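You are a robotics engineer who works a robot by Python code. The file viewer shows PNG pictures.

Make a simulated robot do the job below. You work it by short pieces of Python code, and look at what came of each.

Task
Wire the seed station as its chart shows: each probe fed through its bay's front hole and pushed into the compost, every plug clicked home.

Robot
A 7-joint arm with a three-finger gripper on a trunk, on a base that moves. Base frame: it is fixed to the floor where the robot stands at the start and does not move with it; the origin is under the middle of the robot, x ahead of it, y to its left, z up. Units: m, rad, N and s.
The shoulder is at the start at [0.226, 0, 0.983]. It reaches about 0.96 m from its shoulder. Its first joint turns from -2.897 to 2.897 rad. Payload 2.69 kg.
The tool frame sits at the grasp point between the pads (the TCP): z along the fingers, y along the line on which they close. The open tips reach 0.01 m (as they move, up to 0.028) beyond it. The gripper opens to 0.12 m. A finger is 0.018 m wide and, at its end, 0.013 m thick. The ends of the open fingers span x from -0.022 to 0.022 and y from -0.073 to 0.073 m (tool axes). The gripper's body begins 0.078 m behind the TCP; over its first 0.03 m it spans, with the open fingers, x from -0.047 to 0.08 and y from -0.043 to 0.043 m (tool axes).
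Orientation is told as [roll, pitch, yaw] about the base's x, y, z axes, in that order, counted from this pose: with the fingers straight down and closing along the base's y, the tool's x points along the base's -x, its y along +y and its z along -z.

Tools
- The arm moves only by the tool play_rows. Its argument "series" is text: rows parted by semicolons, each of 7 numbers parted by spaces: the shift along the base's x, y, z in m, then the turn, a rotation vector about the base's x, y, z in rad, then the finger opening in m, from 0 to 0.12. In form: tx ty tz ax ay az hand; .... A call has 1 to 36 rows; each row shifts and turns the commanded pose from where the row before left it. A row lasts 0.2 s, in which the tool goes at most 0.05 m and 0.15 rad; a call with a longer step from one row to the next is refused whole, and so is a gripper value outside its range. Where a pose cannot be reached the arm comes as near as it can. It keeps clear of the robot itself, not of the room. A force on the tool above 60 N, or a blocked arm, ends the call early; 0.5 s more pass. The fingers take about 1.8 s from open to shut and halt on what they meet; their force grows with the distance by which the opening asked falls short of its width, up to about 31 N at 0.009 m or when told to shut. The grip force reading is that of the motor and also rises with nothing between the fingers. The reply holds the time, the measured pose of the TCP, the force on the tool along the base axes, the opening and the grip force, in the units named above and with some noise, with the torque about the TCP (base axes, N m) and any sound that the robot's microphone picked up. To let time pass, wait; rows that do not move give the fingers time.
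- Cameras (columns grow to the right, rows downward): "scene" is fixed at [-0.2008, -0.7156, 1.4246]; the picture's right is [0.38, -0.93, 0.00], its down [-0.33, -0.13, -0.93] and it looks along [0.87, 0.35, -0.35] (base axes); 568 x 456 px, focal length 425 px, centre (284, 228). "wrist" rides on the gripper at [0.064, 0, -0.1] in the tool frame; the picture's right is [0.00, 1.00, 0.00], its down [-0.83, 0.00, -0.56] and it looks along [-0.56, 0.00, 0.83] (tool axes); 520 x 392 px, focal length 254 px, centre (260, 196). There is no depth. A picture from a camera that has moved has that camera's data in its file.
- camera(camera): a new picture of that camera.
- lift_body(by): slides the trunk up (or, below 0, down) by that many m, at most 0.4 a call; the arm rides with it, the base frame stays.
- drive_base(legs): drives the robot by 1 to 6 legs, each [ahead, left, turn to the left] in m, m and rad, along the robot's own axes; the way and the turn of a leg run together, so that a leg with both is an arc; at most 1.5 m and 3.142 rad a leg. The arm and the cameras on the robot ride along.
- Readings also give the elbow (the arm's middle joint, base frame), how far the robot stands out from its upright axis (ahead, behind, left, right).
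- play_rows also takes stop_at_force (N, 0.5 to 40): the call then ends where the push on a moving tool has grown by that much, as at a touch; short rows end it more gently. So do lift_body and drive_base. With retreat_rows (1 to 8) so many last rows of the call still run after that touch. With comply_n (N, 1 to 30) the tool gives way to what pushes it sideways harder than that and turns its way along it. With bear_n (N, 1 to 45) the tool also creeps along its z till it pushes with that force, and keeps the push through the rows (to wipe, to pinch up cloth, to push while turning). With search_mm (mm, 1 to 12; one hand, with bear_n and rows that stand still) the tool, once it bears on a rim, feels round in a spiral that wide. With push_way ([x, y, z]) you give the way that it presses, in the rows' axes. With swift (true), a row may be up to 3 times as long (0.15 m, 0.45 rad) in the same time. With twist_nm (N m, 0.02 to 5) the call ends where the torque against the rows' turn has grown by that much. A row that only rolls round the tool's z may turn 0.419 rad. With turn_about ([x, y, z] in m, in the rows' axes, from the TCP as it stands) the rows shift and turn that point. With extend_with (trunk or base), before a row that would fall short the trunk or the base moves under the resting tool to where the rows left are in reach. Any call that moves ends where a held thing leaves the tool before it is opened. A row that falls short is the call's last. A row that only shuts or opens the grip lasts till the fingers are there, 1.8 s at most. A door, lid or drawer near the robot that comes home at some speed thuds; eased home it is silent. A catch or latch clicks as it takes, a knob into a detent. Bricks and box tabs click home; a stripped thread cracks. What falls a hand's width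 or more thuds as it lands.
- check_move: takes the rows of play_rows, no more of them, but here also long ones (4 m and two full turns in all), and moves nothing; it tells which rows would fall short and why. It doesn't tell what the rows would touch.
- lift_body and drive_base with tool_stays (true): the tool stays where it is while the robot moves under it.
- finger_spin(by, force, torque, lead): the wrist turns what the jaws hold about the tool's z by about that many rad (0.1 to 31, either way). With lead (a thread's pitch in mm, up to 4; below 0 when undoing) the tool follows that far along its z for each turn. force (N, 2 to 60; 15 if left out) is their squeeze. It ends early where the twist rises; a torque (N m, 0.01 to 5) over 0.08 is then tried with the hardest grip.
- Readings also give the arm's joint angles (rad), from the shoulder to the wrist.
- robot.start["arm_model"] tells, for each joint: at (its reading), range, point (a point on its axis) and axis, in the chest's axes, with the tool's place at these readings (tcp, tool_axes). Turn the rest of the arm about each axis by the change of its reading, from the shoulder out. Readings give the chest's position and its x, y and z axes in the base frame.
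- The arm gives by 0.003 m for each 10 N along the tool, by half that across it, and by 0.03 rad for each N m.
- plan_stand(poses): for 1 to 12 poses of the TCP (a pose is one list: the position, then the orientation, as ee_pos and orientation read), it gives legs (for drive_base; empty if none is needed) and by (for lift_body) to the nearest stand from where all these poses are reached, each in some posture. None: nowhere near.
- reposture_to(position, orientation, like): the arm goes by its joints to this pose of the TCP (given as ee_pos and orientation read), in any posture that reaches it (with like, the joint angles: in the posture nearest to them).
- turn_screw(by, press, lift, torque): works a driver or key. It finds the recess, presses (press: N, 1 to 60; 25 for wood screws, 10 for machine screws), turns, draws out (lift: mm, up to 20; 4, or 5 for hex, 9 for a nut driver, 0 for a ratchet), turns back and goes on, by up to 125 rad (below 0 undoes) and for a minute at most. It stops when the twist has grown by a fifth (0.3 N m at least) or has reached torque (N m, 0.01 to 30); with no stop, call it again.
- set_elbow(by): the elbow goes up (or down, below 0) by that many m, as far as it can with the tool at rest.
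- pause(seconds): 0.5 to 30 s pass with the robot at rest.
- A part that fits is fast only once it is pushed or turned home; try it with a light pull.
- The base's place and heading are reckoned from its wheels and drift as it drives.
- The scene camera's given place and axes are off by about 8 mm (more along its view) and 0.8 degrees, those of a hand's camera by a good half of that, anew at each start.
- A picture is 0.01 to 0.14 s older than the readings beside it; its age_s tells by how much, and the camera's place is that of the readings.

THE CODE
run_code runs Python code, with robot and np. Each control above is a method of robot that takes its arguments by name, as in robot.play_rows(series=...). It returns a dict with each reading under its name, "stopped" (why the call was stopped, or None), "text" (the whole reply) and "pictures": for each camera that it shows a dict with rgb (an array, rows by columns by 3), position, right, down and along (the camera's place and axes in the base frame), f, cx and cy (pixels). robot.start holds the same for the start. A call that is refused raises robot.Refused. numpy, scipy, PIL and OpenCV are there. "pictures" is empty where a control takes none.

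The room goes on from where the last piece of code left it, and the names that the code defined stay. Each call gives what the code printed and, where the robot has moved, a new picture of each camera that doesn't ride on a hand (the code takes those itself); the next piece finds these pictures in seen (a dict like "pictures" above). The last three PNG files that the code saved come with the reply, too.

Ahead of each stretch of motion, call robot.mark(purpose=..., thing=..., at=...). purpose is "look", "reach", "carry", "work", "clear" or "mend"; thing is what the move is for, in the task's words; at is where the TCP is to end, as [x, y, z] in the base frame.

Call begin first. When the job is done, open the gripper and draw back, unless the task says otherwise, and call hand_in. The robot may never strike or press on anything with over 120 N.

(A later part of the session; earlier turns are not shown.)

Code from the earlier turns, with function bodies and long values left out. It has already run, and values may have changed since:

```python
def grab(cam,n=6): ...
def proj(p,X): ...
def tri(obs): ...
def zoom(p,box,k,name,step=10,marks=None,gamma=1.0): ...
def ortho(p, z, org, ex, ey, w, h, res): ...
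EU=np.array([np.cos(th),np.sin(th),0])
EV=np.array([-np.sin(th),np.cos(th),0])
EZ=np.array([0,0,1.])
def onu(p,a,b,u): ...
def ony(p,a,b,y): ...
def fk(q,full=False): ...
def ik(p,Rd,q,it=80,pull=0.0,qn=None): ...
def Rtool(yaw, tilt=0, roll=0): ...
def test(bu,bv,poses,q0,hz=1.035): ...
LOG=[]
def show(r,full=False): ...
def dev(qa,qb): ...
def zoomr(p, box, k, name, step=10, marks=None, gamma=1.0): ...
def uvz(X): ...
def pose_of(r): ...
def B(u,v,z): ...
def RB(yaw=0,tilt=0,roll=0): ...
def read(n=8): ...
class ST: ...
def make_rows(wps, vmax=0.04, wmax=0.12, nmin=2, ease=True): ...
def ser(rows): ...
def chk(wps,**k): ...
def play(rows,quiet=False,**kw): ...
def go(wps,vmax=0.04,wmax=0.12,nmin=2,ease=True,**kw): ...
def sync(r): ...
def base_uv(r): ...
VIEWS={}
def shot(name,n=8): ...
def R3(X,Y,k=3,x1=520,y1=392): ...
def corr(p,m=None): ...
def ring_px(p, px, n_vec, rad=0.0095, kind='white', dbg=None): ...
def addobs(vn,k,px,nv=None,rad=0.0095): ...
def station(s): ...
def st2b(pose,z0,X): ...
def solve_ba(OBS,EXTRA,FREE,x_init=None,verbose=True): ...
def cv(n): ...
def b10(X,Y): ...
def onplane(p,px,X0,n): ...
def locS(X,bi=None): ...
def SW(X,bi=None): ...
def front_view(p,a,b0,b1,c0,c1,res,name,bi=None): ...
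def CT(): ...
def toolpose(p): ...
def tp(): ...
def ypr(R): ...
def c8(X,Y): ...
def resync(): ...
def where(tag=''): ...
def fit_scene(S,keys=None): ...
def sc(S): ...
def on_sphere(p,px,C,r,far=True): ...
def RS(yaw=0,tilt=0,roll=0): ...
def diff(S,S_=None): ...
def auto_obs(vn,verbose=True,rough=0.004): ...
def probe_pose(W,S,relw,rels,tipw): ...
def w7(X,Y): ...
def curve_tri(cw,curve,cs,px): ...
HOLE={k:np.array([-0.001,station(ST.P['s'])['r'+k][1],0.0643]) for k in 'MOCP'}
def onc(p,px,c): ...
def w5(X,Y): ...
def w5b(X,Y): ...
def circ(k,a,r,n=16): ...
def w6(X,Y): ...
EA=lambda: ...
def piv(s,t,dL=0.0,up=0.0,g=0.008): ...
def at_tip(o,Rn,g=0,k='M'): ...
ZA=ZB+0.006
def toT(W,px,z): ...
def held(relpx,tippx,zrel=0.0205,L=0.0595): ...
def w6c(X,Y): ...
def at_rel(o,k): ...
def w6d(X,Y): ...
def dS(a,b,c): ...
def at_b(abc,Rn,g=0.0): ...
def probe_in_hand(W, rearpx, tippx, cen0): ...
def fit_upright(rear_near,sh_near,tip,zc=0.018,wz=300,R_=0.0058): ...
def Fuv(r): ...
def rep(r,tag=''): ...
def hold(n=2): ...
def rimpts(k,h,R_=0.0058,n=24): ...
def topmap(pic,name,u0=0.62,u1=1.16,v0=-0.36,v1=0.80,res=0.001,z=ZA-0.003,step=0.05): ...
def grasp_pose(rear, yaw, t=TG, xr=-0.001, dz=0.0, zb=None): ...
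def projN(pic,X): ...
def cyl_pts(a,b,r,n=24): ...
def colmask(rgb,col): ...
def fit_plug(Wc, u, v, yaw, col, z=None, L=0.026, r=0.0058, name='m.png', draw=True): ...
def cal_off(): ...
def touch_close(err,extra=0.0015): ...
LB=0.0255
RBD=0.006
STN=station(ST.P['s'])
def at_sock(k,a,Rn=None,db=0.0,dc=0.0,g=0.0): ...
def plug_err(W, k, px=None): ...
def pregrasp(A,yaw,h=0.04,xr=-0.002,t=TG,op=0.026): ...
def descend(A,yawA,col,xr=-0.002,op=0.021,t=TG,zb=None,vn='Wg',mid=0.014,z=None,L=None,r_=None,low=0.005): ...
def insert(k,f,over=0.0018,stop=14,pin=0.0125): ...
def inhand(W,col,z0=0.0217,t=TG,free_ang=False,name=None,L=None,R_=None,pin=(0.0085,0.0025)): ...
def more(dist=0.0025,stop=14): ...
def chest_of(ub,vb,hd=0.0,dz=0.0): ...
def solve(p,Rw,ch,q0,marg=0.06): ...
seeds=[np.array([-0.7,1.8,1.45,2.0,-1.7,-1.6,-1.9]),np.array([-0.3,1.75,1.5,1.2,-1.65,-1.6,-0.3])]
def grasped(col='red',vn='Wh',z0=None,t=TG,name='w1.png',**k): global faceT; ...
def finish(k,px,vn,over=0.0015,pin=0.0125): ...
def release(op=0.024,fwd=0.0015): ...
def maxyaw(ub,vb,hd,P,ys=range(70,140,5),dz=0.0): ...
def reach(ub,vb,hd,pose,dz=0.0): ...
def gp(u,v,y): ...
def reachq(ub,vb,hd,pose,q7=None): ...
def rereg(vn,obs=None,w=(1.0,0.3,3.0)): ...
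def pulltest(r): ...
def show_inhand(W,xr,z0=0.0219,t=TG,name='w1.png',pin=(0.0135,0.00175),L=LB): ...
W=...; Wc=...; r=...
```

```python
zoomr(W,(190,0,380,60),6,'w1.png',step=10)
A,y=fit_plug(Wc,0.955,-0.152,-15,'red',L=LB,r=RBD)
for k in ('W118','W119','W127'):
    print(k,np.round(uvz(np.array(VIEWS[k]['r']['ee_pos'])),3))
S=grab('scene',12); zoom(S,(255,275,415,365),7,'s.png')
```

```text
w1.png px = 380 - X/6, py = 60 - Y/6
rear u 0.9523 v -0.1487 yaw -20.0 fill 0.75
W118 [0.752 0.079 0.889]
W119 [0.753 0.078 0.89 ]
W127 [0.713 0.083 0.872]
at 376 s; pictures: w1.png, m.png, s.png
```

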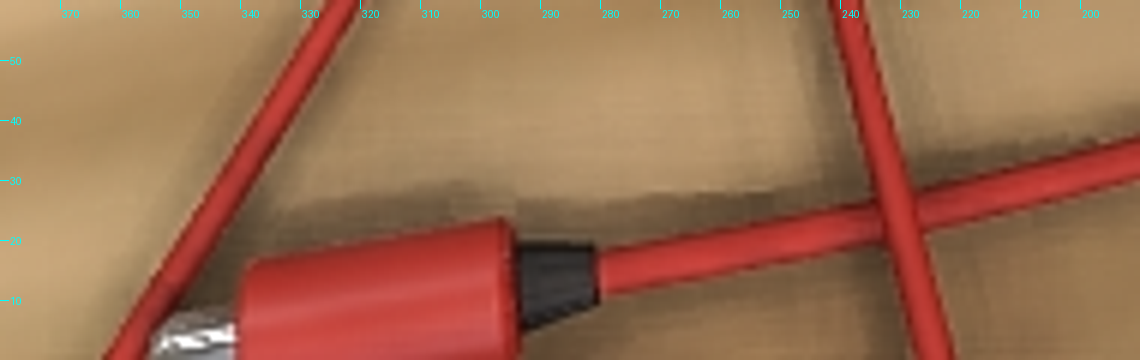

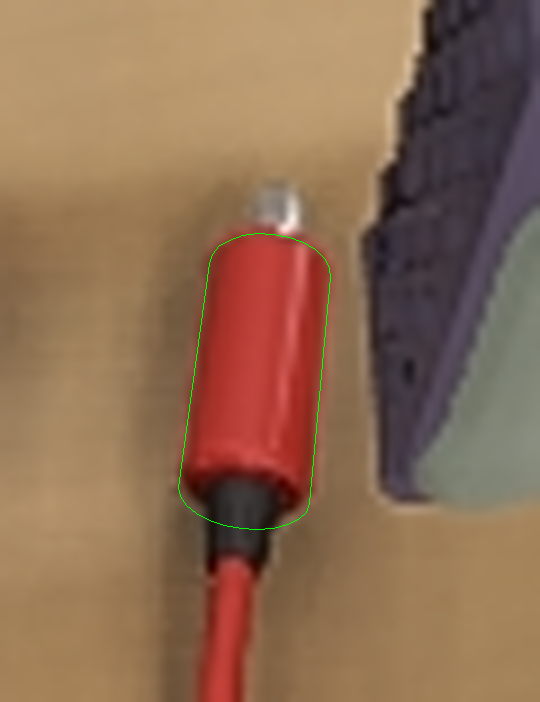

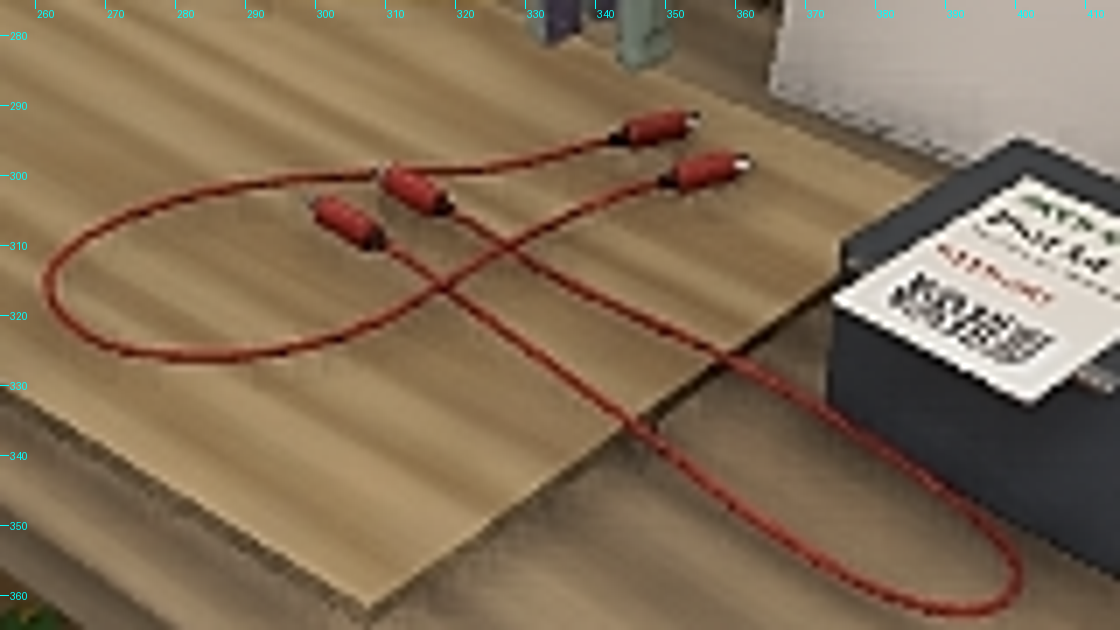

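```python
faceT=np.array([-0.0275,0.0001,0.0253])
def q4of(ub,vb,pose,hd=0):
    ch=chest_of(ub,vb,hd); o=min((solve(pose[0],pose[1],ch,s,marg=0.04) for s in seeds),key=lambda x:x[1]); return round(o[0][3],2),round(o[1],1)
for k in ('h2','h1','sO'): print(k,q4of(0.252,0.076,at_sock(k,0.006)))
print('p4 old',q4of(0.211,0.08,at_sock('p4',-0.004,Rn=RS(0,1.5))))
def touch_close(err,extra=0.003,g=0.0):
    r=go([(ST.p+err-extra*EZ,ST.R,ST.g)],vmax=0.003,stop_at_force=5,quiet=True); rep(r,'touch')
    if r['stopped']:
        r=play([[0,0,-0.0015,0,0,0,ST.g]],quiet=True)
    r=play([[0,0,0,0,0,0,g]],quiet=True); rep(r,'close')
    return r
A=B(0.966,-0.115,ZA); pg,pre=pregrasp(A,-14,h=0.032,op=0.023)
robot.mark(purpose='reach',thing='red plug of the OKRA lead',at=[float(x) for x in pg])
r=go([pre],vmax=0.025,quiet=True); rep(r,'pre')
W=shot('W158'); Wc=corr(W)
A,y=fit_plug(Wc,0.966,-0.115,-14,'red',L=LB,r=RBD)
zoomr(W,(150,60,350,260),4,'w2.png',step=20)
```

```text
h2 (np.float64(0.7), np.float64(0.0))
h1 (np.float64(0.3), np.float64(0.0))
sO (np.float64(1.34), np.float64(0.0))
p4 old (np.float64(0.46), np.float64(0.0))
pre t 377.3 uvz [ 0.9549 -0.1126  0.8691] Fuvz [-0.63  0.71 -0.4 ] M [-0.05, 0.06, -0.03] w 0.0232 cmd-err [-0.8 -0.2 -0.9] []
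rear u 0.9653 v -0.1163 yaw -20.0 fill 0.72
w2.png px = 350 - X/4, py = 260 - Y/4
at 377 s; pictures: scene, m.png, w2.png
```

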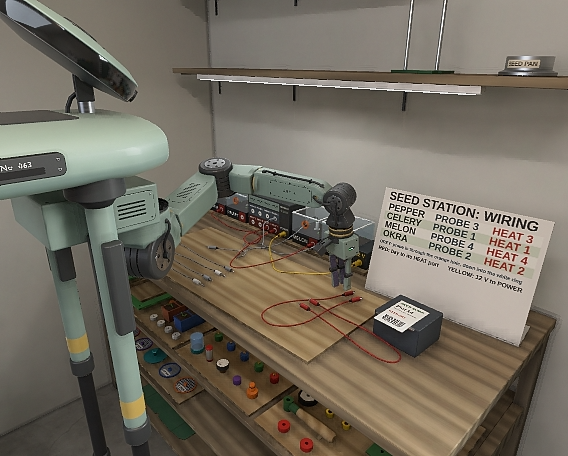

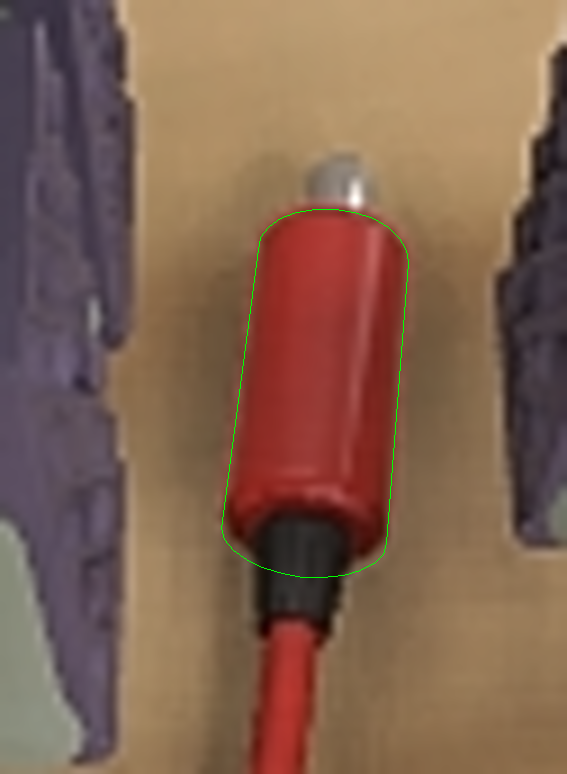

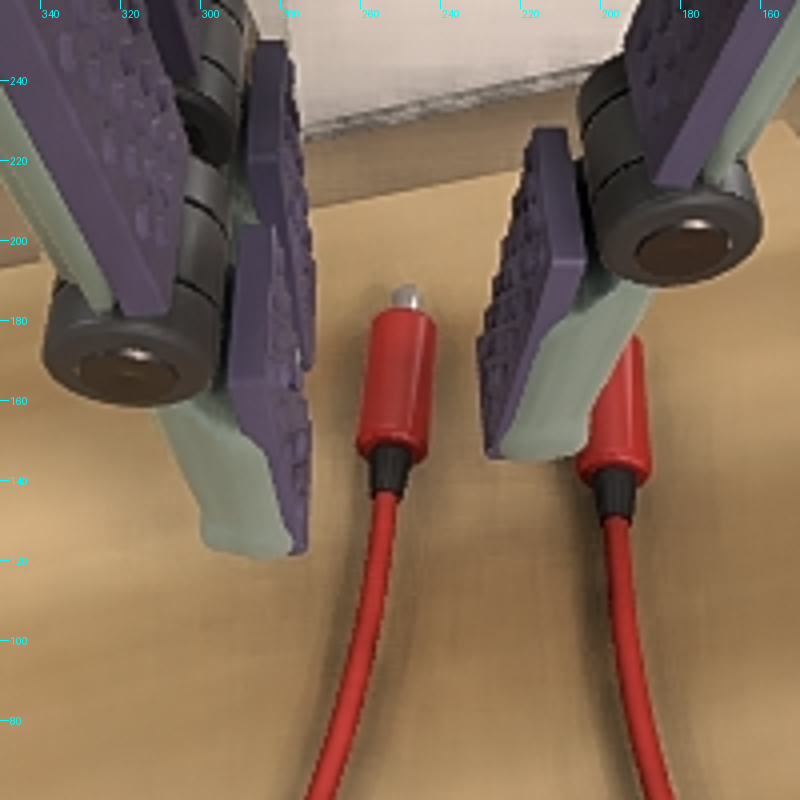

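```python
err=descend(A,y,'red',op=0.020,vn='W159')
r=touch_close(err)
W=grasped('red','W160')
```

```text
near t 378.3 uvz [ 0.9609 -0.1149  0.8432] Fuvz [ 0.34  0.47 -0.1 ] M [-0.01, 0.0, 0.02] w 0.0202 cmd-err [-0.2 -0.8  0.2] []
rear u 0.9634 v -0.1143 yaw -19.7 fill 0.42
remaining uvz mm [-0.8  1.5 -4. ] yaw diff -0.1
touch t 379.6 uvz [ 0.9605 -0.1144  0.8395] Fuvz [-0.3  -0.56  0.2 ] M [0.02, -0.01, -0.03] w 0.0202 cmd-err [0. 0. 0.] ['stopped in row 3: the force on the tool chang']
close t 381.1 uvz [ 0.9606 -0.1117  0.8387] Fuvz [0.31 1.22 4.01] M [0.07, 0.0, -0.03] w 0.0122 cmd-err [0.2 2.7 0.7] []
in hand: xr -2.1 y -0.1 ang 7.0
faceT [-0.0272  0.0001  0.0253] z0 by pose 0.02182938171931379
at 381 s; pictures: scene, m.png, w1.png
```

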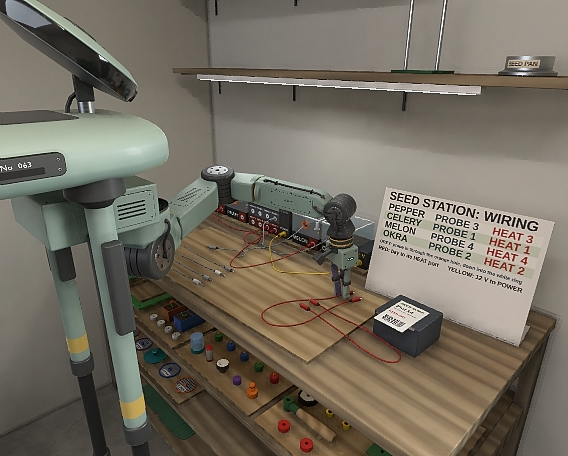

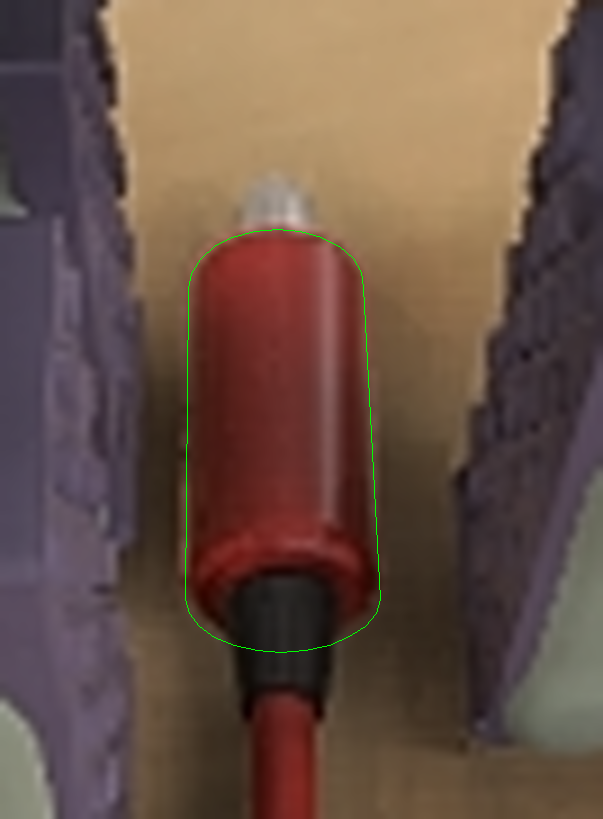

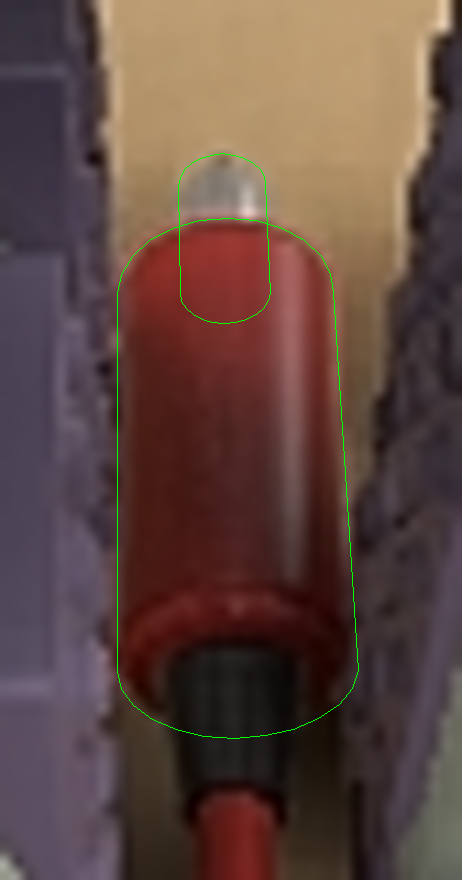

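```python
end=at_sock('h2',-0.020,dc=0.0)
wps=[(ST.p+0.035*EZ-0.004*EU,ST.R,0.0),(B(0.915,-0.09,0.96),RB(-15,7),0.0),(B(0.865,-0.02,1.06),RB(-5,7),0.0),(B(0.86,0.15,1.08),RB(10,7),0.0),(B(0.90,0.33,1.01),RB(15,7),0.0),(B(0.985,0.42,0.915),RB(6,7),0.0),(end[0]-0.028*EU+0.018*EZ,end[1],0.0),end]
t=chk(wps)['text']
if 'every row' in t:
    robot.mark(purpose='carry',thing='red plug of the OKRA lead to HEAT 2',at=[float(x) for x in end[0]])
    r=go(wps,vmax=0.038,quiet=True); rep(r,'carry'); print(r['joint angles'])
    W=shot('W161'); Wc=corr(W)
    auto_obs('W161'); rereg('W161')
    zoomr(W,(225,160,280,235),10,'w1.png',step=5,marks=[proj(Wc,SW(STN['h2']))])
    zoomr(W,(0,0,520,392),2,'w2.png',step=50)
    plug_err(W,'h2')
```

```text
every row is in reach
carry t 386.8 uvz [1.0827 0.4311 0.8525] Fuvz [ 0.12 -0.28  0.3 ] M [-0.05, 0.04, -0.01] w 0.0122 cmd-err [-1.5  0.7 -1.5] []
[-1.0, 1.592, 1.449, 0.916, -1.524, -1.555, 0.084]
  rej h2 0.0087 0.9 0.0013
  rej pw 0.0108 1.1 0.0036
W161 [('p2', [-1.4, 0.3]), ('sC', [-2.2, 0.7])]
rereg [ 0.18 -0.88 -0.18] res [-0.3  0.1  0.4  0.1]
w1.png px = 280 - X/10, py = 235 - Y/10
w2.png px = 520 - X/2, py = 392 - Y/2
face rel socket abc mm [-20.7   0.   -1.7] ypr [0.62 7.16 0.  ]
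at 387 s; pictures: scene, w1.png, w2.png
```

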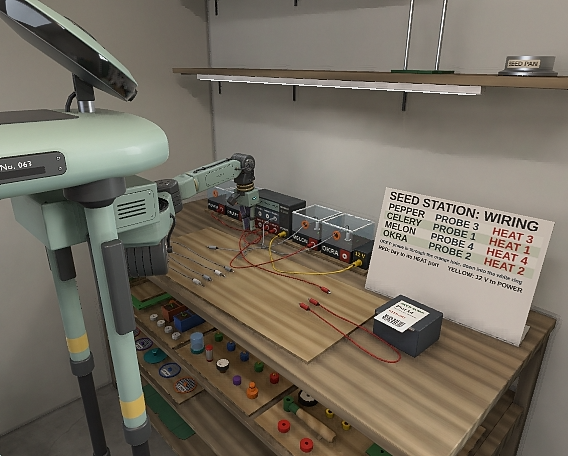

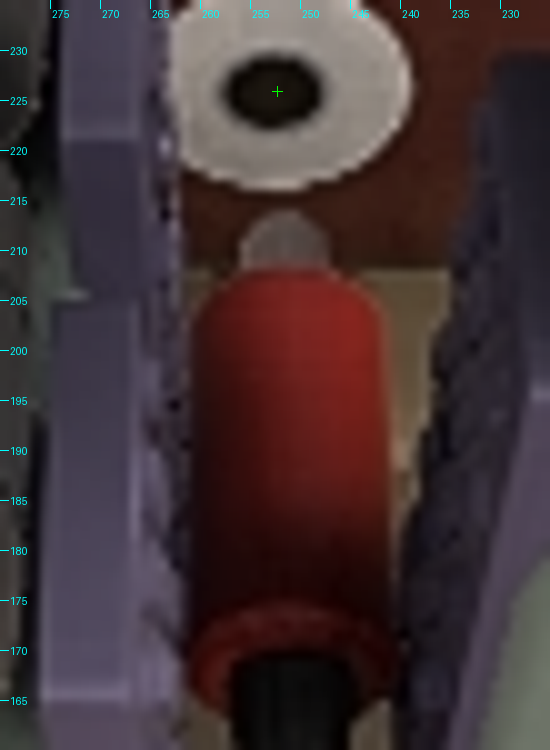

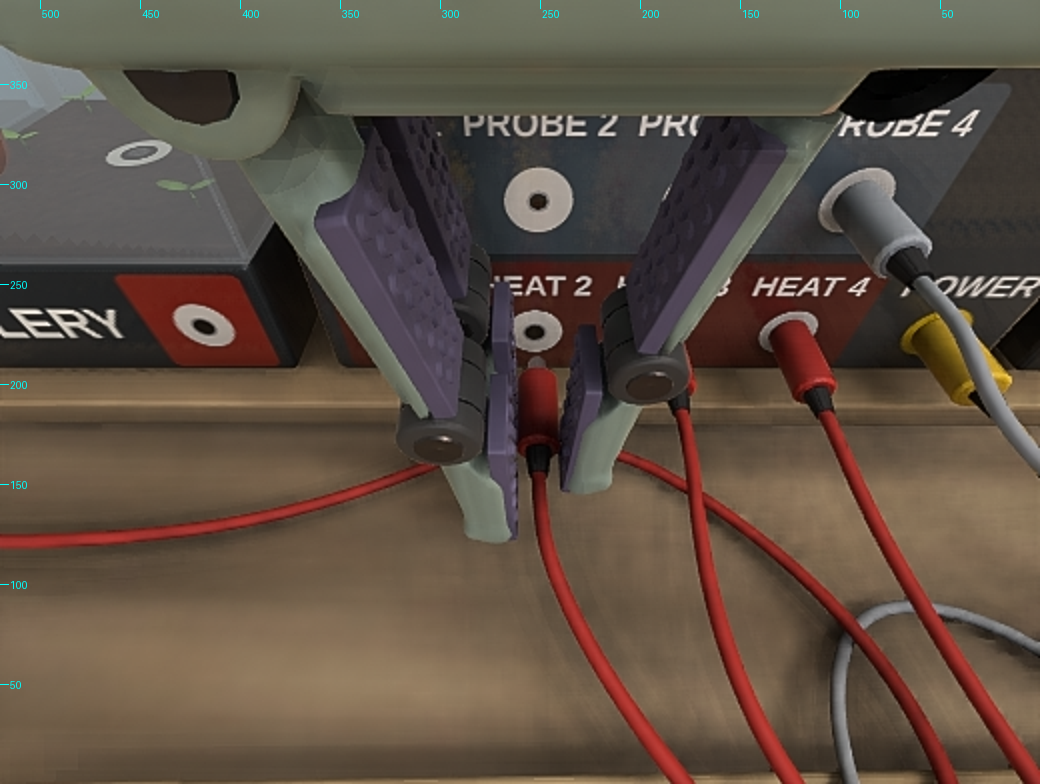

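```python
f=plug_err(W,'h2',(252.7,225.7))
r=insert('h2',f,over=0.0035,stop=15)
W=shot('W162'); Wc=corr(W)
zoomr(W,(225,160,280,235),10,'w1.png',step=5,marks=[proj(Wc,SW(STN['h2']))])
plug_err(W,'h2'); print(r['joint angles'])
S=sc(grab('scene',10))
topmap(S,'t.png',u0=0.66,u1=1.18,v0=-0.4,v1=0.7,res=0.0009)
```

```text
face rel socket abc mm [-20.7  -0.3  -1.6] ypr [0.62 7.16 0.  ]
push t 389.3 uvz [1.1041 0.4321 0.8571] Fuvz [-10.51  -0.33  -0.3 ] M [0.08, 0.26, -0.01] w 0.0122 cmd-err [-4.3  1.3  1.5] ['heard: snap']
w1.png px = 280 - X/10, py = 235 - Y/10
face rel socket abc mm [-1.   2.1  0.8] ypr [ 0.72  6.71 -0.13]
[-0.89, 1.6, 1.442, 0.726, -1.515, -1.564, 0.162]
t.png u = 1.180 - Y*0.0009, v = 0.700 - X*0.0009
at 389 s; pictures: scene, w1.png, t.png
```

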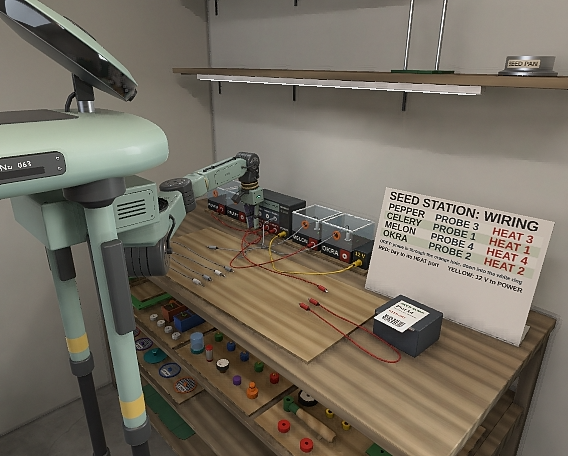

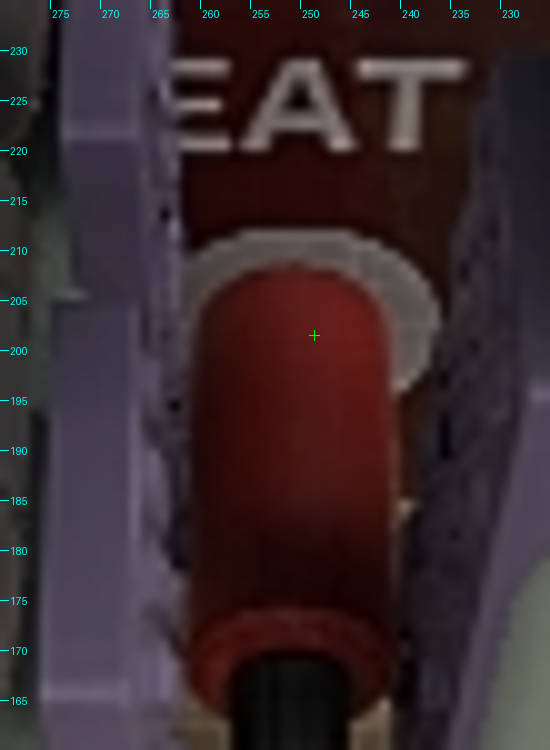

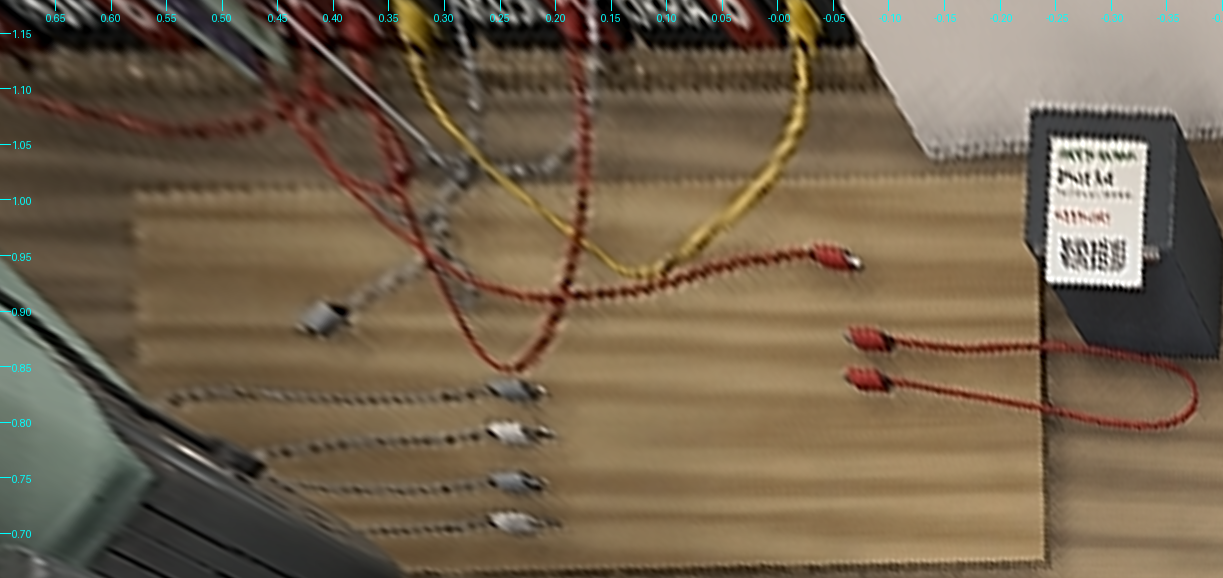

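```python
r=pulltest(r)
W=shot('W163'); zoomr(W,(225,160,280,235),10,'w1.png',step=5)
if Fuv(r)[0]>1.0:
    release(0.023,0.001)
    A=B(0.951,-0.036,ZA); pg,pre=pregrasp(A,-102,h=0.035,op=0.024)
    wps=[(ST.p+0.028*EZ-0.006*EU,ST.R,0.023),(B(1.03,0.40,0.935),RB(-8,7),0.024),(B(0.96,0.20,0.945),RB(-55,7),0.024),(pre[0]+0.02*EZ+0.03*EV,RB(-95,7),0.024),pre]
    t=chk(wps)['text']
    if 'every row' in t:
        robot.mark(purpose='reach',thing='other red plug of the OKRA lead',at=[float(x) for x in pg])
        r=go(wps,quiet=True); rep(r,'pre'); print(r['joint angles'])
        W=shot('W164'); Wc=corr(W)
        A,y=fit_plug(Wc,0.951,-0.036,-102,'red',L=LB,r=RBD)
        zoomr(W,(0,0,520,392),2,'w2.png',step=50)
```

```text
pull t 390.4 uvz [1.1038 0.4319 0.8567] Fuvz [ 3.19  1.55 -0.9 ] M [0.04, -0.06, 0.06] w 0.0122 cmd-err [1.  1.2 1.1] []
moved out mm 0.4
w1.png px = 280 - X/10, py = 235 - Y/10
open t 391.4 uvz [1.1019 0.4311 0.8541] Fuvz [-0.16  0.37  0.  ] M [-0.03, 0.04, 0.01] w 0.0228 cmd-err [-1.9  0.4 -1.5] []
every row is in reach
pre t 395.6 uvz [ 0.9526 -0.0248  0.8704] Fuvz [0.53 0.55 0.1 ] M [-0.01, 0.0, 0.03] w 0.0228 cmd-err [-0.6  0.7 -2.6] []
[-0.759, 1.569, 1.4, 1.843, -1.698, -1.637, 0.689]
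rear u 0.9483 v -0.0380 yaw -98.2 fill 0.72
w2.png px = 520 - X/2, py = 392 - Y/2
at 396 s; pictures: scene, w1.png, m.png, w2.png
```

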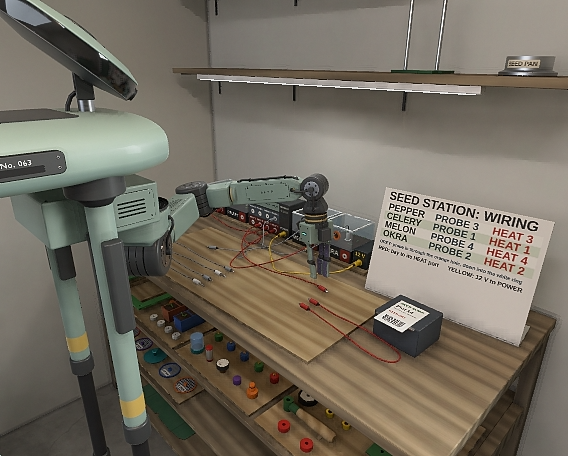

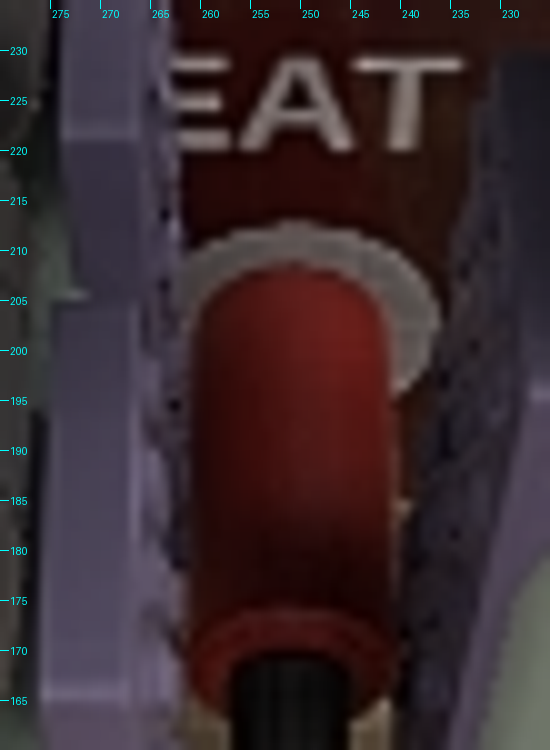

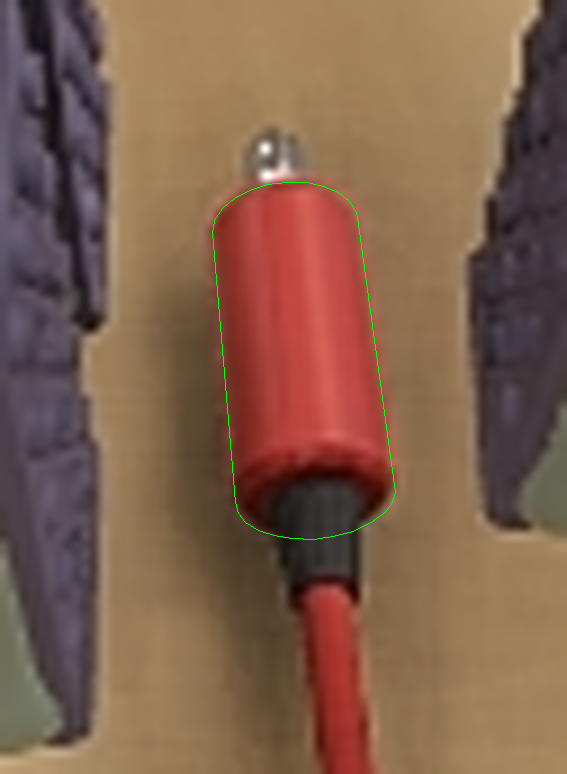

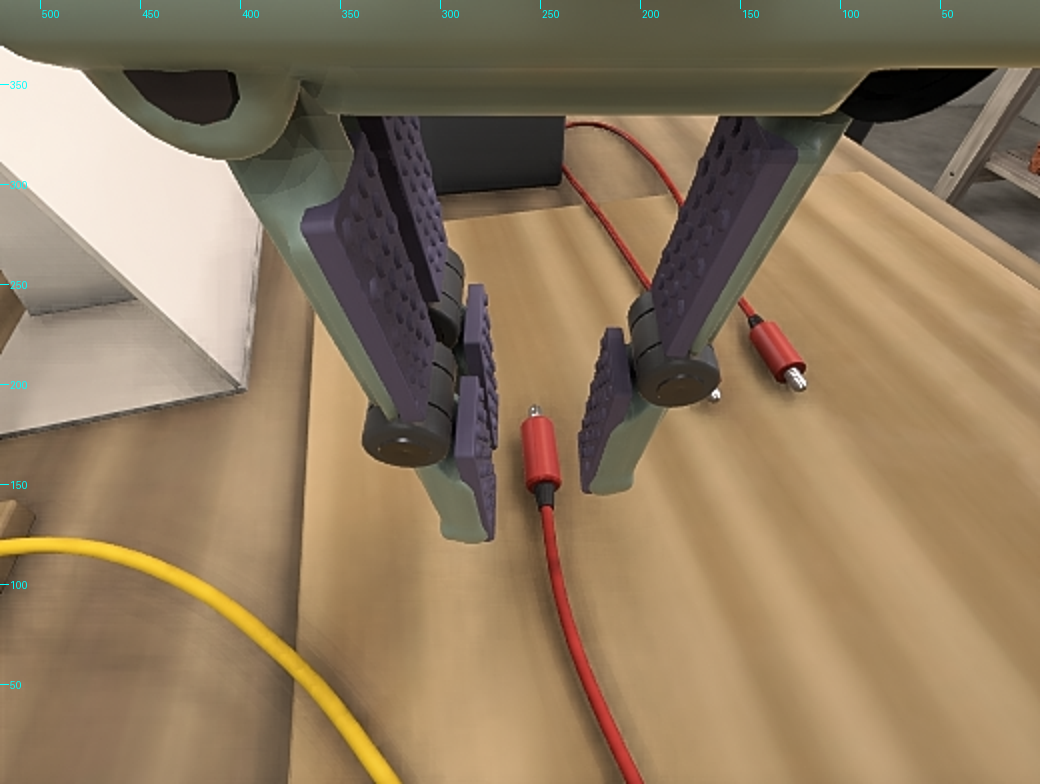

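```python
print(uvz(SW(STN['sO'])),uvz(SW(STN['sC'])),uvz(SW(STN['h1'])),uvz(SW(STN['v12'])),uvz(SW(HOLE['O'])))
err=descend(A,y,'red',op=0.020,vn='W165')
r=touch_close(err)
W=grasped('red','W166')
```

```text
[1.1351 0.0168 0.8345] [1.1346 0.539  0.8345] [1.1347 0.4719 0.8323] [ 1.135  -0.0421  0.8325] [1.1341 0.0561 0.8966]
near t 396.3 uvz [ 0.948  -0.0339  0.8417] Fuvz [ 0.01 -0.54  0.4 ] M [0.02, -0.02, -0.01] w 0.0198 cmd-err [-0.6 -0.  -1.3] []
rear u 0.9478 v -0.0366 yaw -98.5 fill 0.58
remaining uvz mm [-0.   0.7 -3.3] yaw diff -0.2
touch t 397.2 uvz [ 0.9472 -0.0326  0.8398] Fuvz [-0.74 -0.31  2.  ] M [0.02, -0.04, -0.01] w 0.0198 cmd-err [-1.4  0.5  3.1] []
close t 398.2 uvz [ 0.948  -0.0324  0.8389] Fuvz [ 0.57 -0.27  1.86] M [-0.01, -0.04, 0.03] w 0.0123 cmd-err [-0.6  0.8  2.2] []
in hand: xr -0.7 y -0.3 ang 7.0
faceT [-0.0258  0.0001  0.0251] z0 by pose 0.022567097217873183
at 398 s; pictures: scene, m.png, w1.png
```

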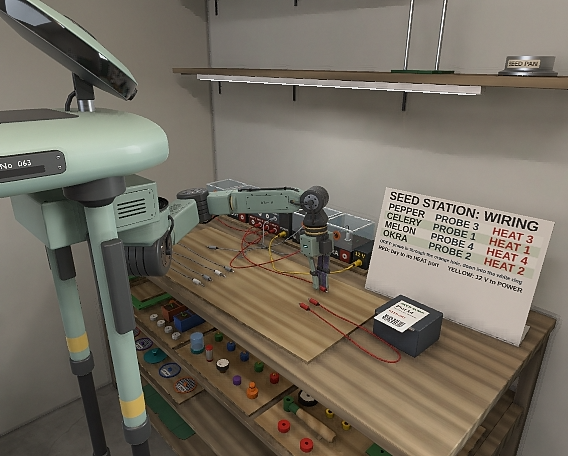

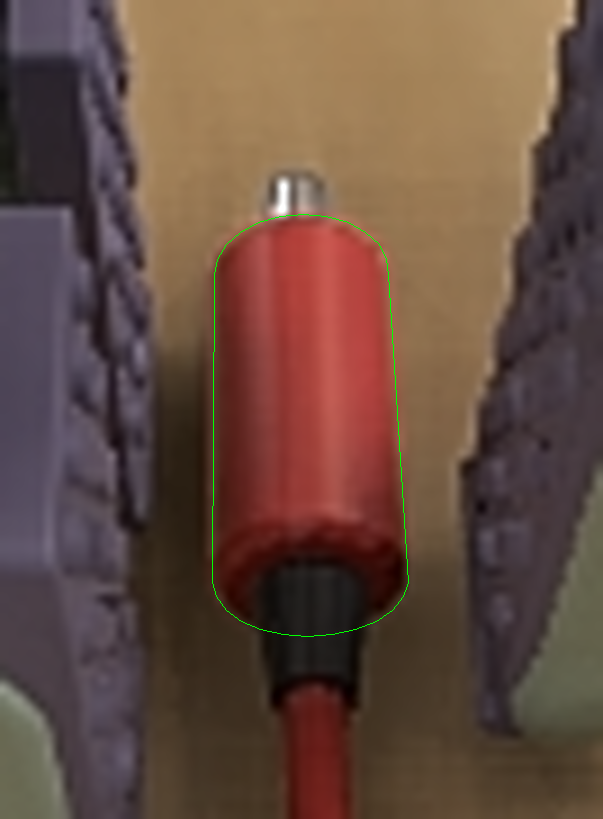

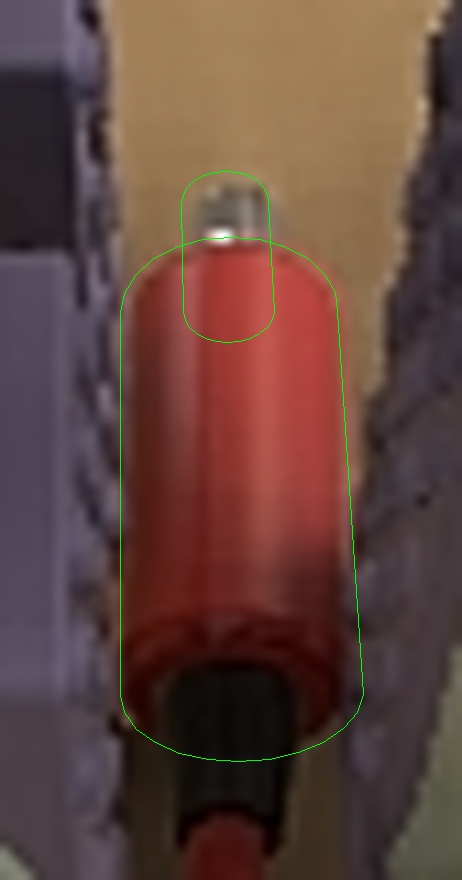

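```python
end=at_sock('sO',-0.020,dc=0.0)
wps=[(ST.p+0.028*EZ+0.003*EV,RB(-94,7),0.0),(B(0.99,-0.01,0.89),RB(-50,7),0.0),(end[0]-0.030*EU+0.016*EZ-0.003*EV,RS(-6,7),0.0),end]
t=chk(wps)['text']
if 'every row' in t:
    robot.mark(purpose='carry',thing='red plug of the OKRA lead to the OKRA socket',at=[float(x) for x in end[0]])
    r=go(wps,vmax=0.025,quiet=True); rep(r,'carry'); print(r['joint angles'])
    W=shot('W167'); Wc=corr(W)
    auto_obs('W167')
    zoomr(W,(225,160,280,235),10,'w1.png',step=5,marks=[proj(Wc,SW(STN['sO']))])
    zoomr(W,(0,0,520,392),2,'w2.png',step=50)
    plug_err(W,'sO')
```

```text
every row is in reach
carry t 402.3 uvz [1.0861 0.0159 0.855 ] Fuvz [-0.01 -0.22 -0.2 ] M [0.04, 0.03, 0.02] w 0.0123 cmd-err [-0.3 -0.7 -1.3] []
[-0.621, 1.62, 1.489, 1.459, -1.513, -1.571, -0.834]
  rej sO 0.0085 0.86 0.0021
W167 []
w1.png px = 280 - X/10, py = 235 - Y/10
w2.png px = 520 - X/2, py = 392 - Y/2
face rel socket abc mm [-19.7   0.4  -0.6] ypr [ 0.33  7.49 -0.06]
at 402 s; pictures: scene, w1.png, w2.png
```

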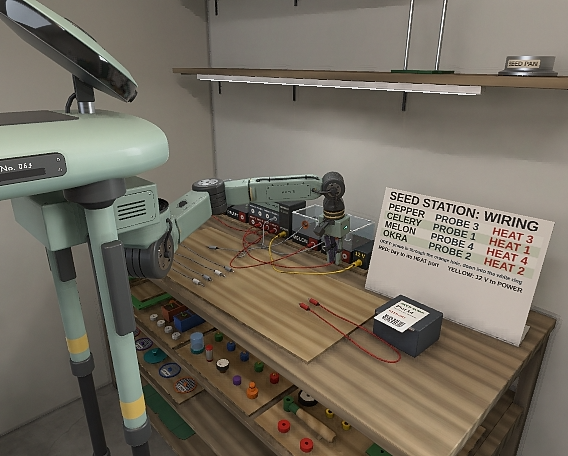

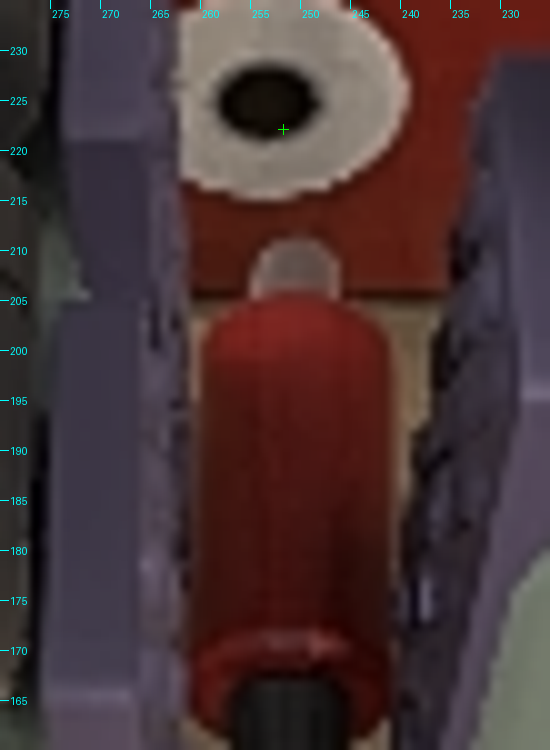

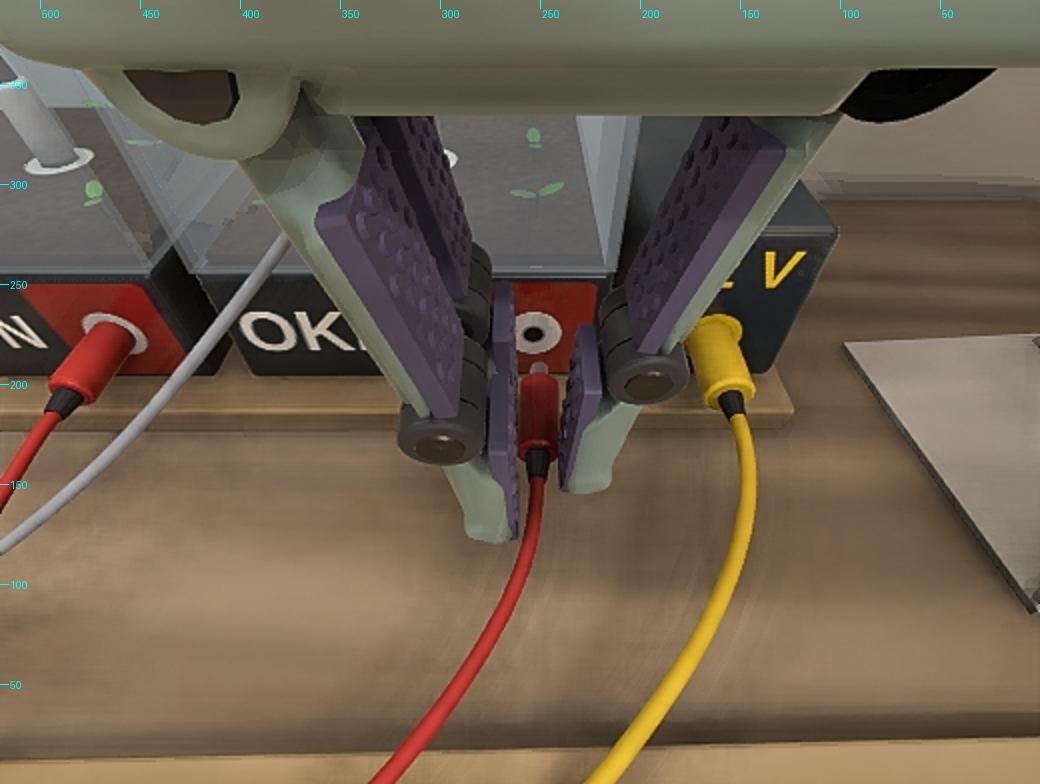

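```python
faceT[1]=-0.0003
f=plug_err(W,'sO',(253.2,224.8))
f2=np.array([-0.0207,f[1],-0.0013])
r=insert('sO',f2,over=0.0033,stop=15)
W=shot('W168'); Wc=corr(W)
zoomr(W,(225,160,280,235),10,'w1.png',step=5,marks=[proj(Wc,SW(STN['sO']))])
plug_err(W,'sO'); print(r['joint angles'])
```

```text
face rel socket abc mm [-19.7  -1.   -3. ] ypr [ 0.33  7.49 -0.06]
push t 404.8 uvz [1.1061 0.02   0.8563] Fuvz [-9.64  1.99  1.9 ] M [0.09, 0.2, 0.07] w 0.0117 cmd-err [-4.3  2.3 -1.3] ['heard: snap']
w1.png px = 280 - X/10, py = 235 - Y/10
face rel socket abc mm [-0.8  1.4  0.5] ypr [0.35 6.91 0.15]
[-0.571, 1.648, 1.506, 1.344, -1.545, -1.569, -0.773]
at 405 s; pictures: scene, w1.png
```

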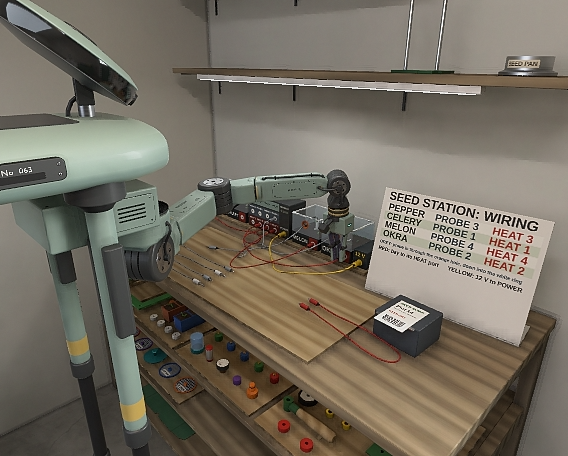

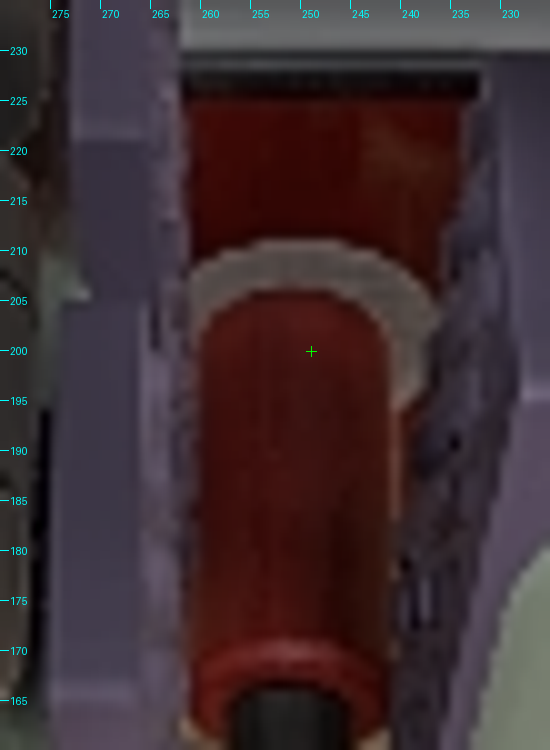

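```python
r=more(0.002,stop=8)
W=shot('W169'); zoomr(W,(225,160,280,235),10,'w1.png',step=5)
r=pulltest(r)
W=shot('W170'); zoomr(W,(225,160,280,235),10,'w2.png',step=5)
```

```text
more t 405.6 uvz [1.1064 0.0198 0.8565] Fuvz [-14.76   2.53   2.2 ] M [0.19, 0.26, 0.1] w 0.0117 cmd-err [-6.   2.1 -1.1] []
w1.png px = 280 - X/10, py = 235 - Y/10
pull t 407.0 uvz [1.1058 0.02   0.8559] Fuvz [ 3.83  0.05 -0.5 ] M [-0.03, -0.01, 0.0] w 0.0117 cmd-err [ 0.5  2.3 -1.7] []
moved out mm 0.6
w2.png px = 280 - X/10, py = 235 - Y/10
at 407 s; pictures: scene, w1.png, w2.png
```

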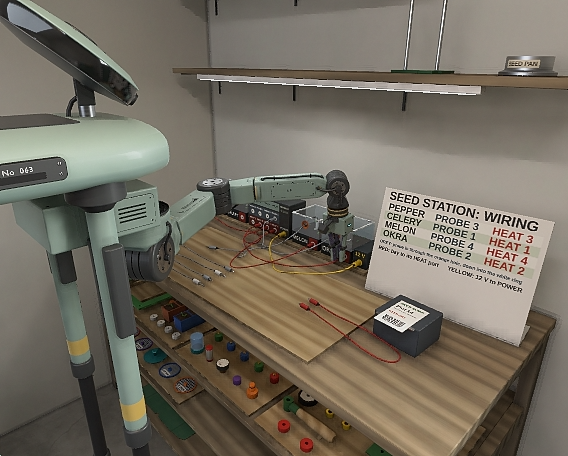

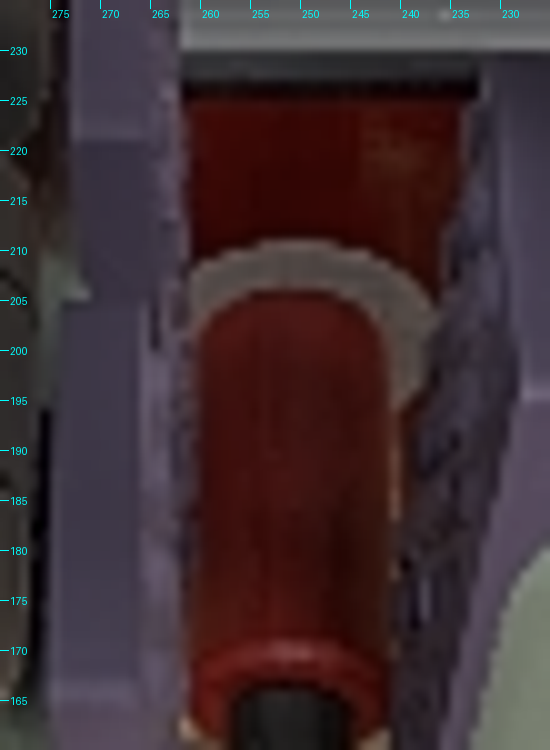

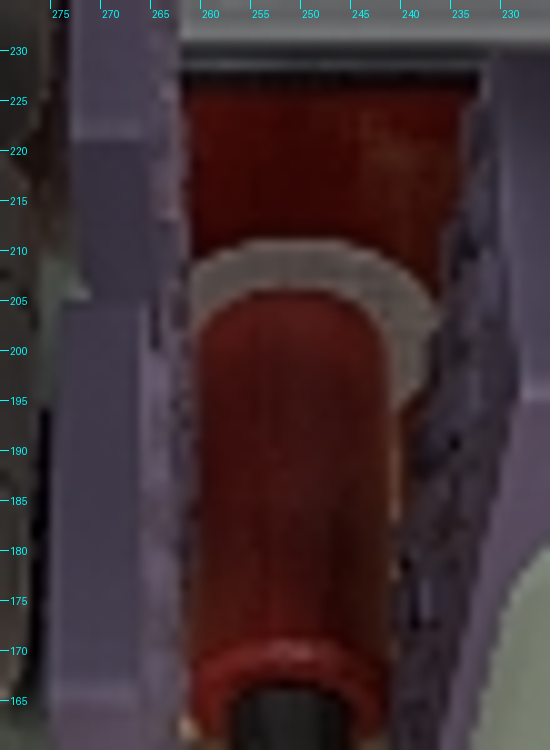

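```python
release(0.024,0.001)
A=B(0.872,-0.10,ZA)
for yy in (88,85,80,75):
    pg,pre=pregrasp(A,yy,h=0.035,op=0.023)
    wps=[(ST.p+0.026*EZ-0.008*EU,ST.R,0.024),(B(1.03,-0.005,0.91),RB(10,7),0.024),(pre[0]+0.02*EZ+0.03*EU,RB(yy-20,7),0.023),pre]
    t=robot.check_move(series=ser(make_rows(wps+[(pg,pre[1],0.02)])[:36]))['text']; print(yy,len(make_rows(wps+[(pg,pre[1],0.02)])),t[:150])
    if 'every row' in t: break
robot.mark(purpose='reach',thing='red plug of the CELERY lead',at=[float(x) for x in pg])
r=go(wps,quiet=True); rep(r,'pre'); print(r['joint angles'])
W=shot('W171'); Wc=corr(W)
A,y=fit_plug(Wc,0.872,-0.10,85,'red',L=LB,r=RBD)
zoomr(W,(0,0,520,392),2,'w2.png',step=50)
```

```text
open t 408.8 uvz [1.1051 0.0187 0.8561] Fuvz [ 0.3   0.56 -0.3 ] M [0.01, -0.02, 0.0] w 0.0237 cmd-err [-1.2  1.  -1.5] []
88 17 every row is in reach
pre t 412.5 uvz [ 0.8708 -0.1095  0.871 ] Fuvz [-0.64  0.49 -0.2 ] M [0.03, -0.02, 0.02] w 0.0237 cmd-err [-0.8  1.1 -2. ] []
[-0.494, 1.803, 1.52, 1.972, -1.789, -1.655, -3.012]
rear u 0.8724 v -0.0973 yaw 87.1 fill 0.66
w2.png px = 520 - X/2, py = 392 - Y/2
at 412 s; pictures: scene, m.png, w2.png
```

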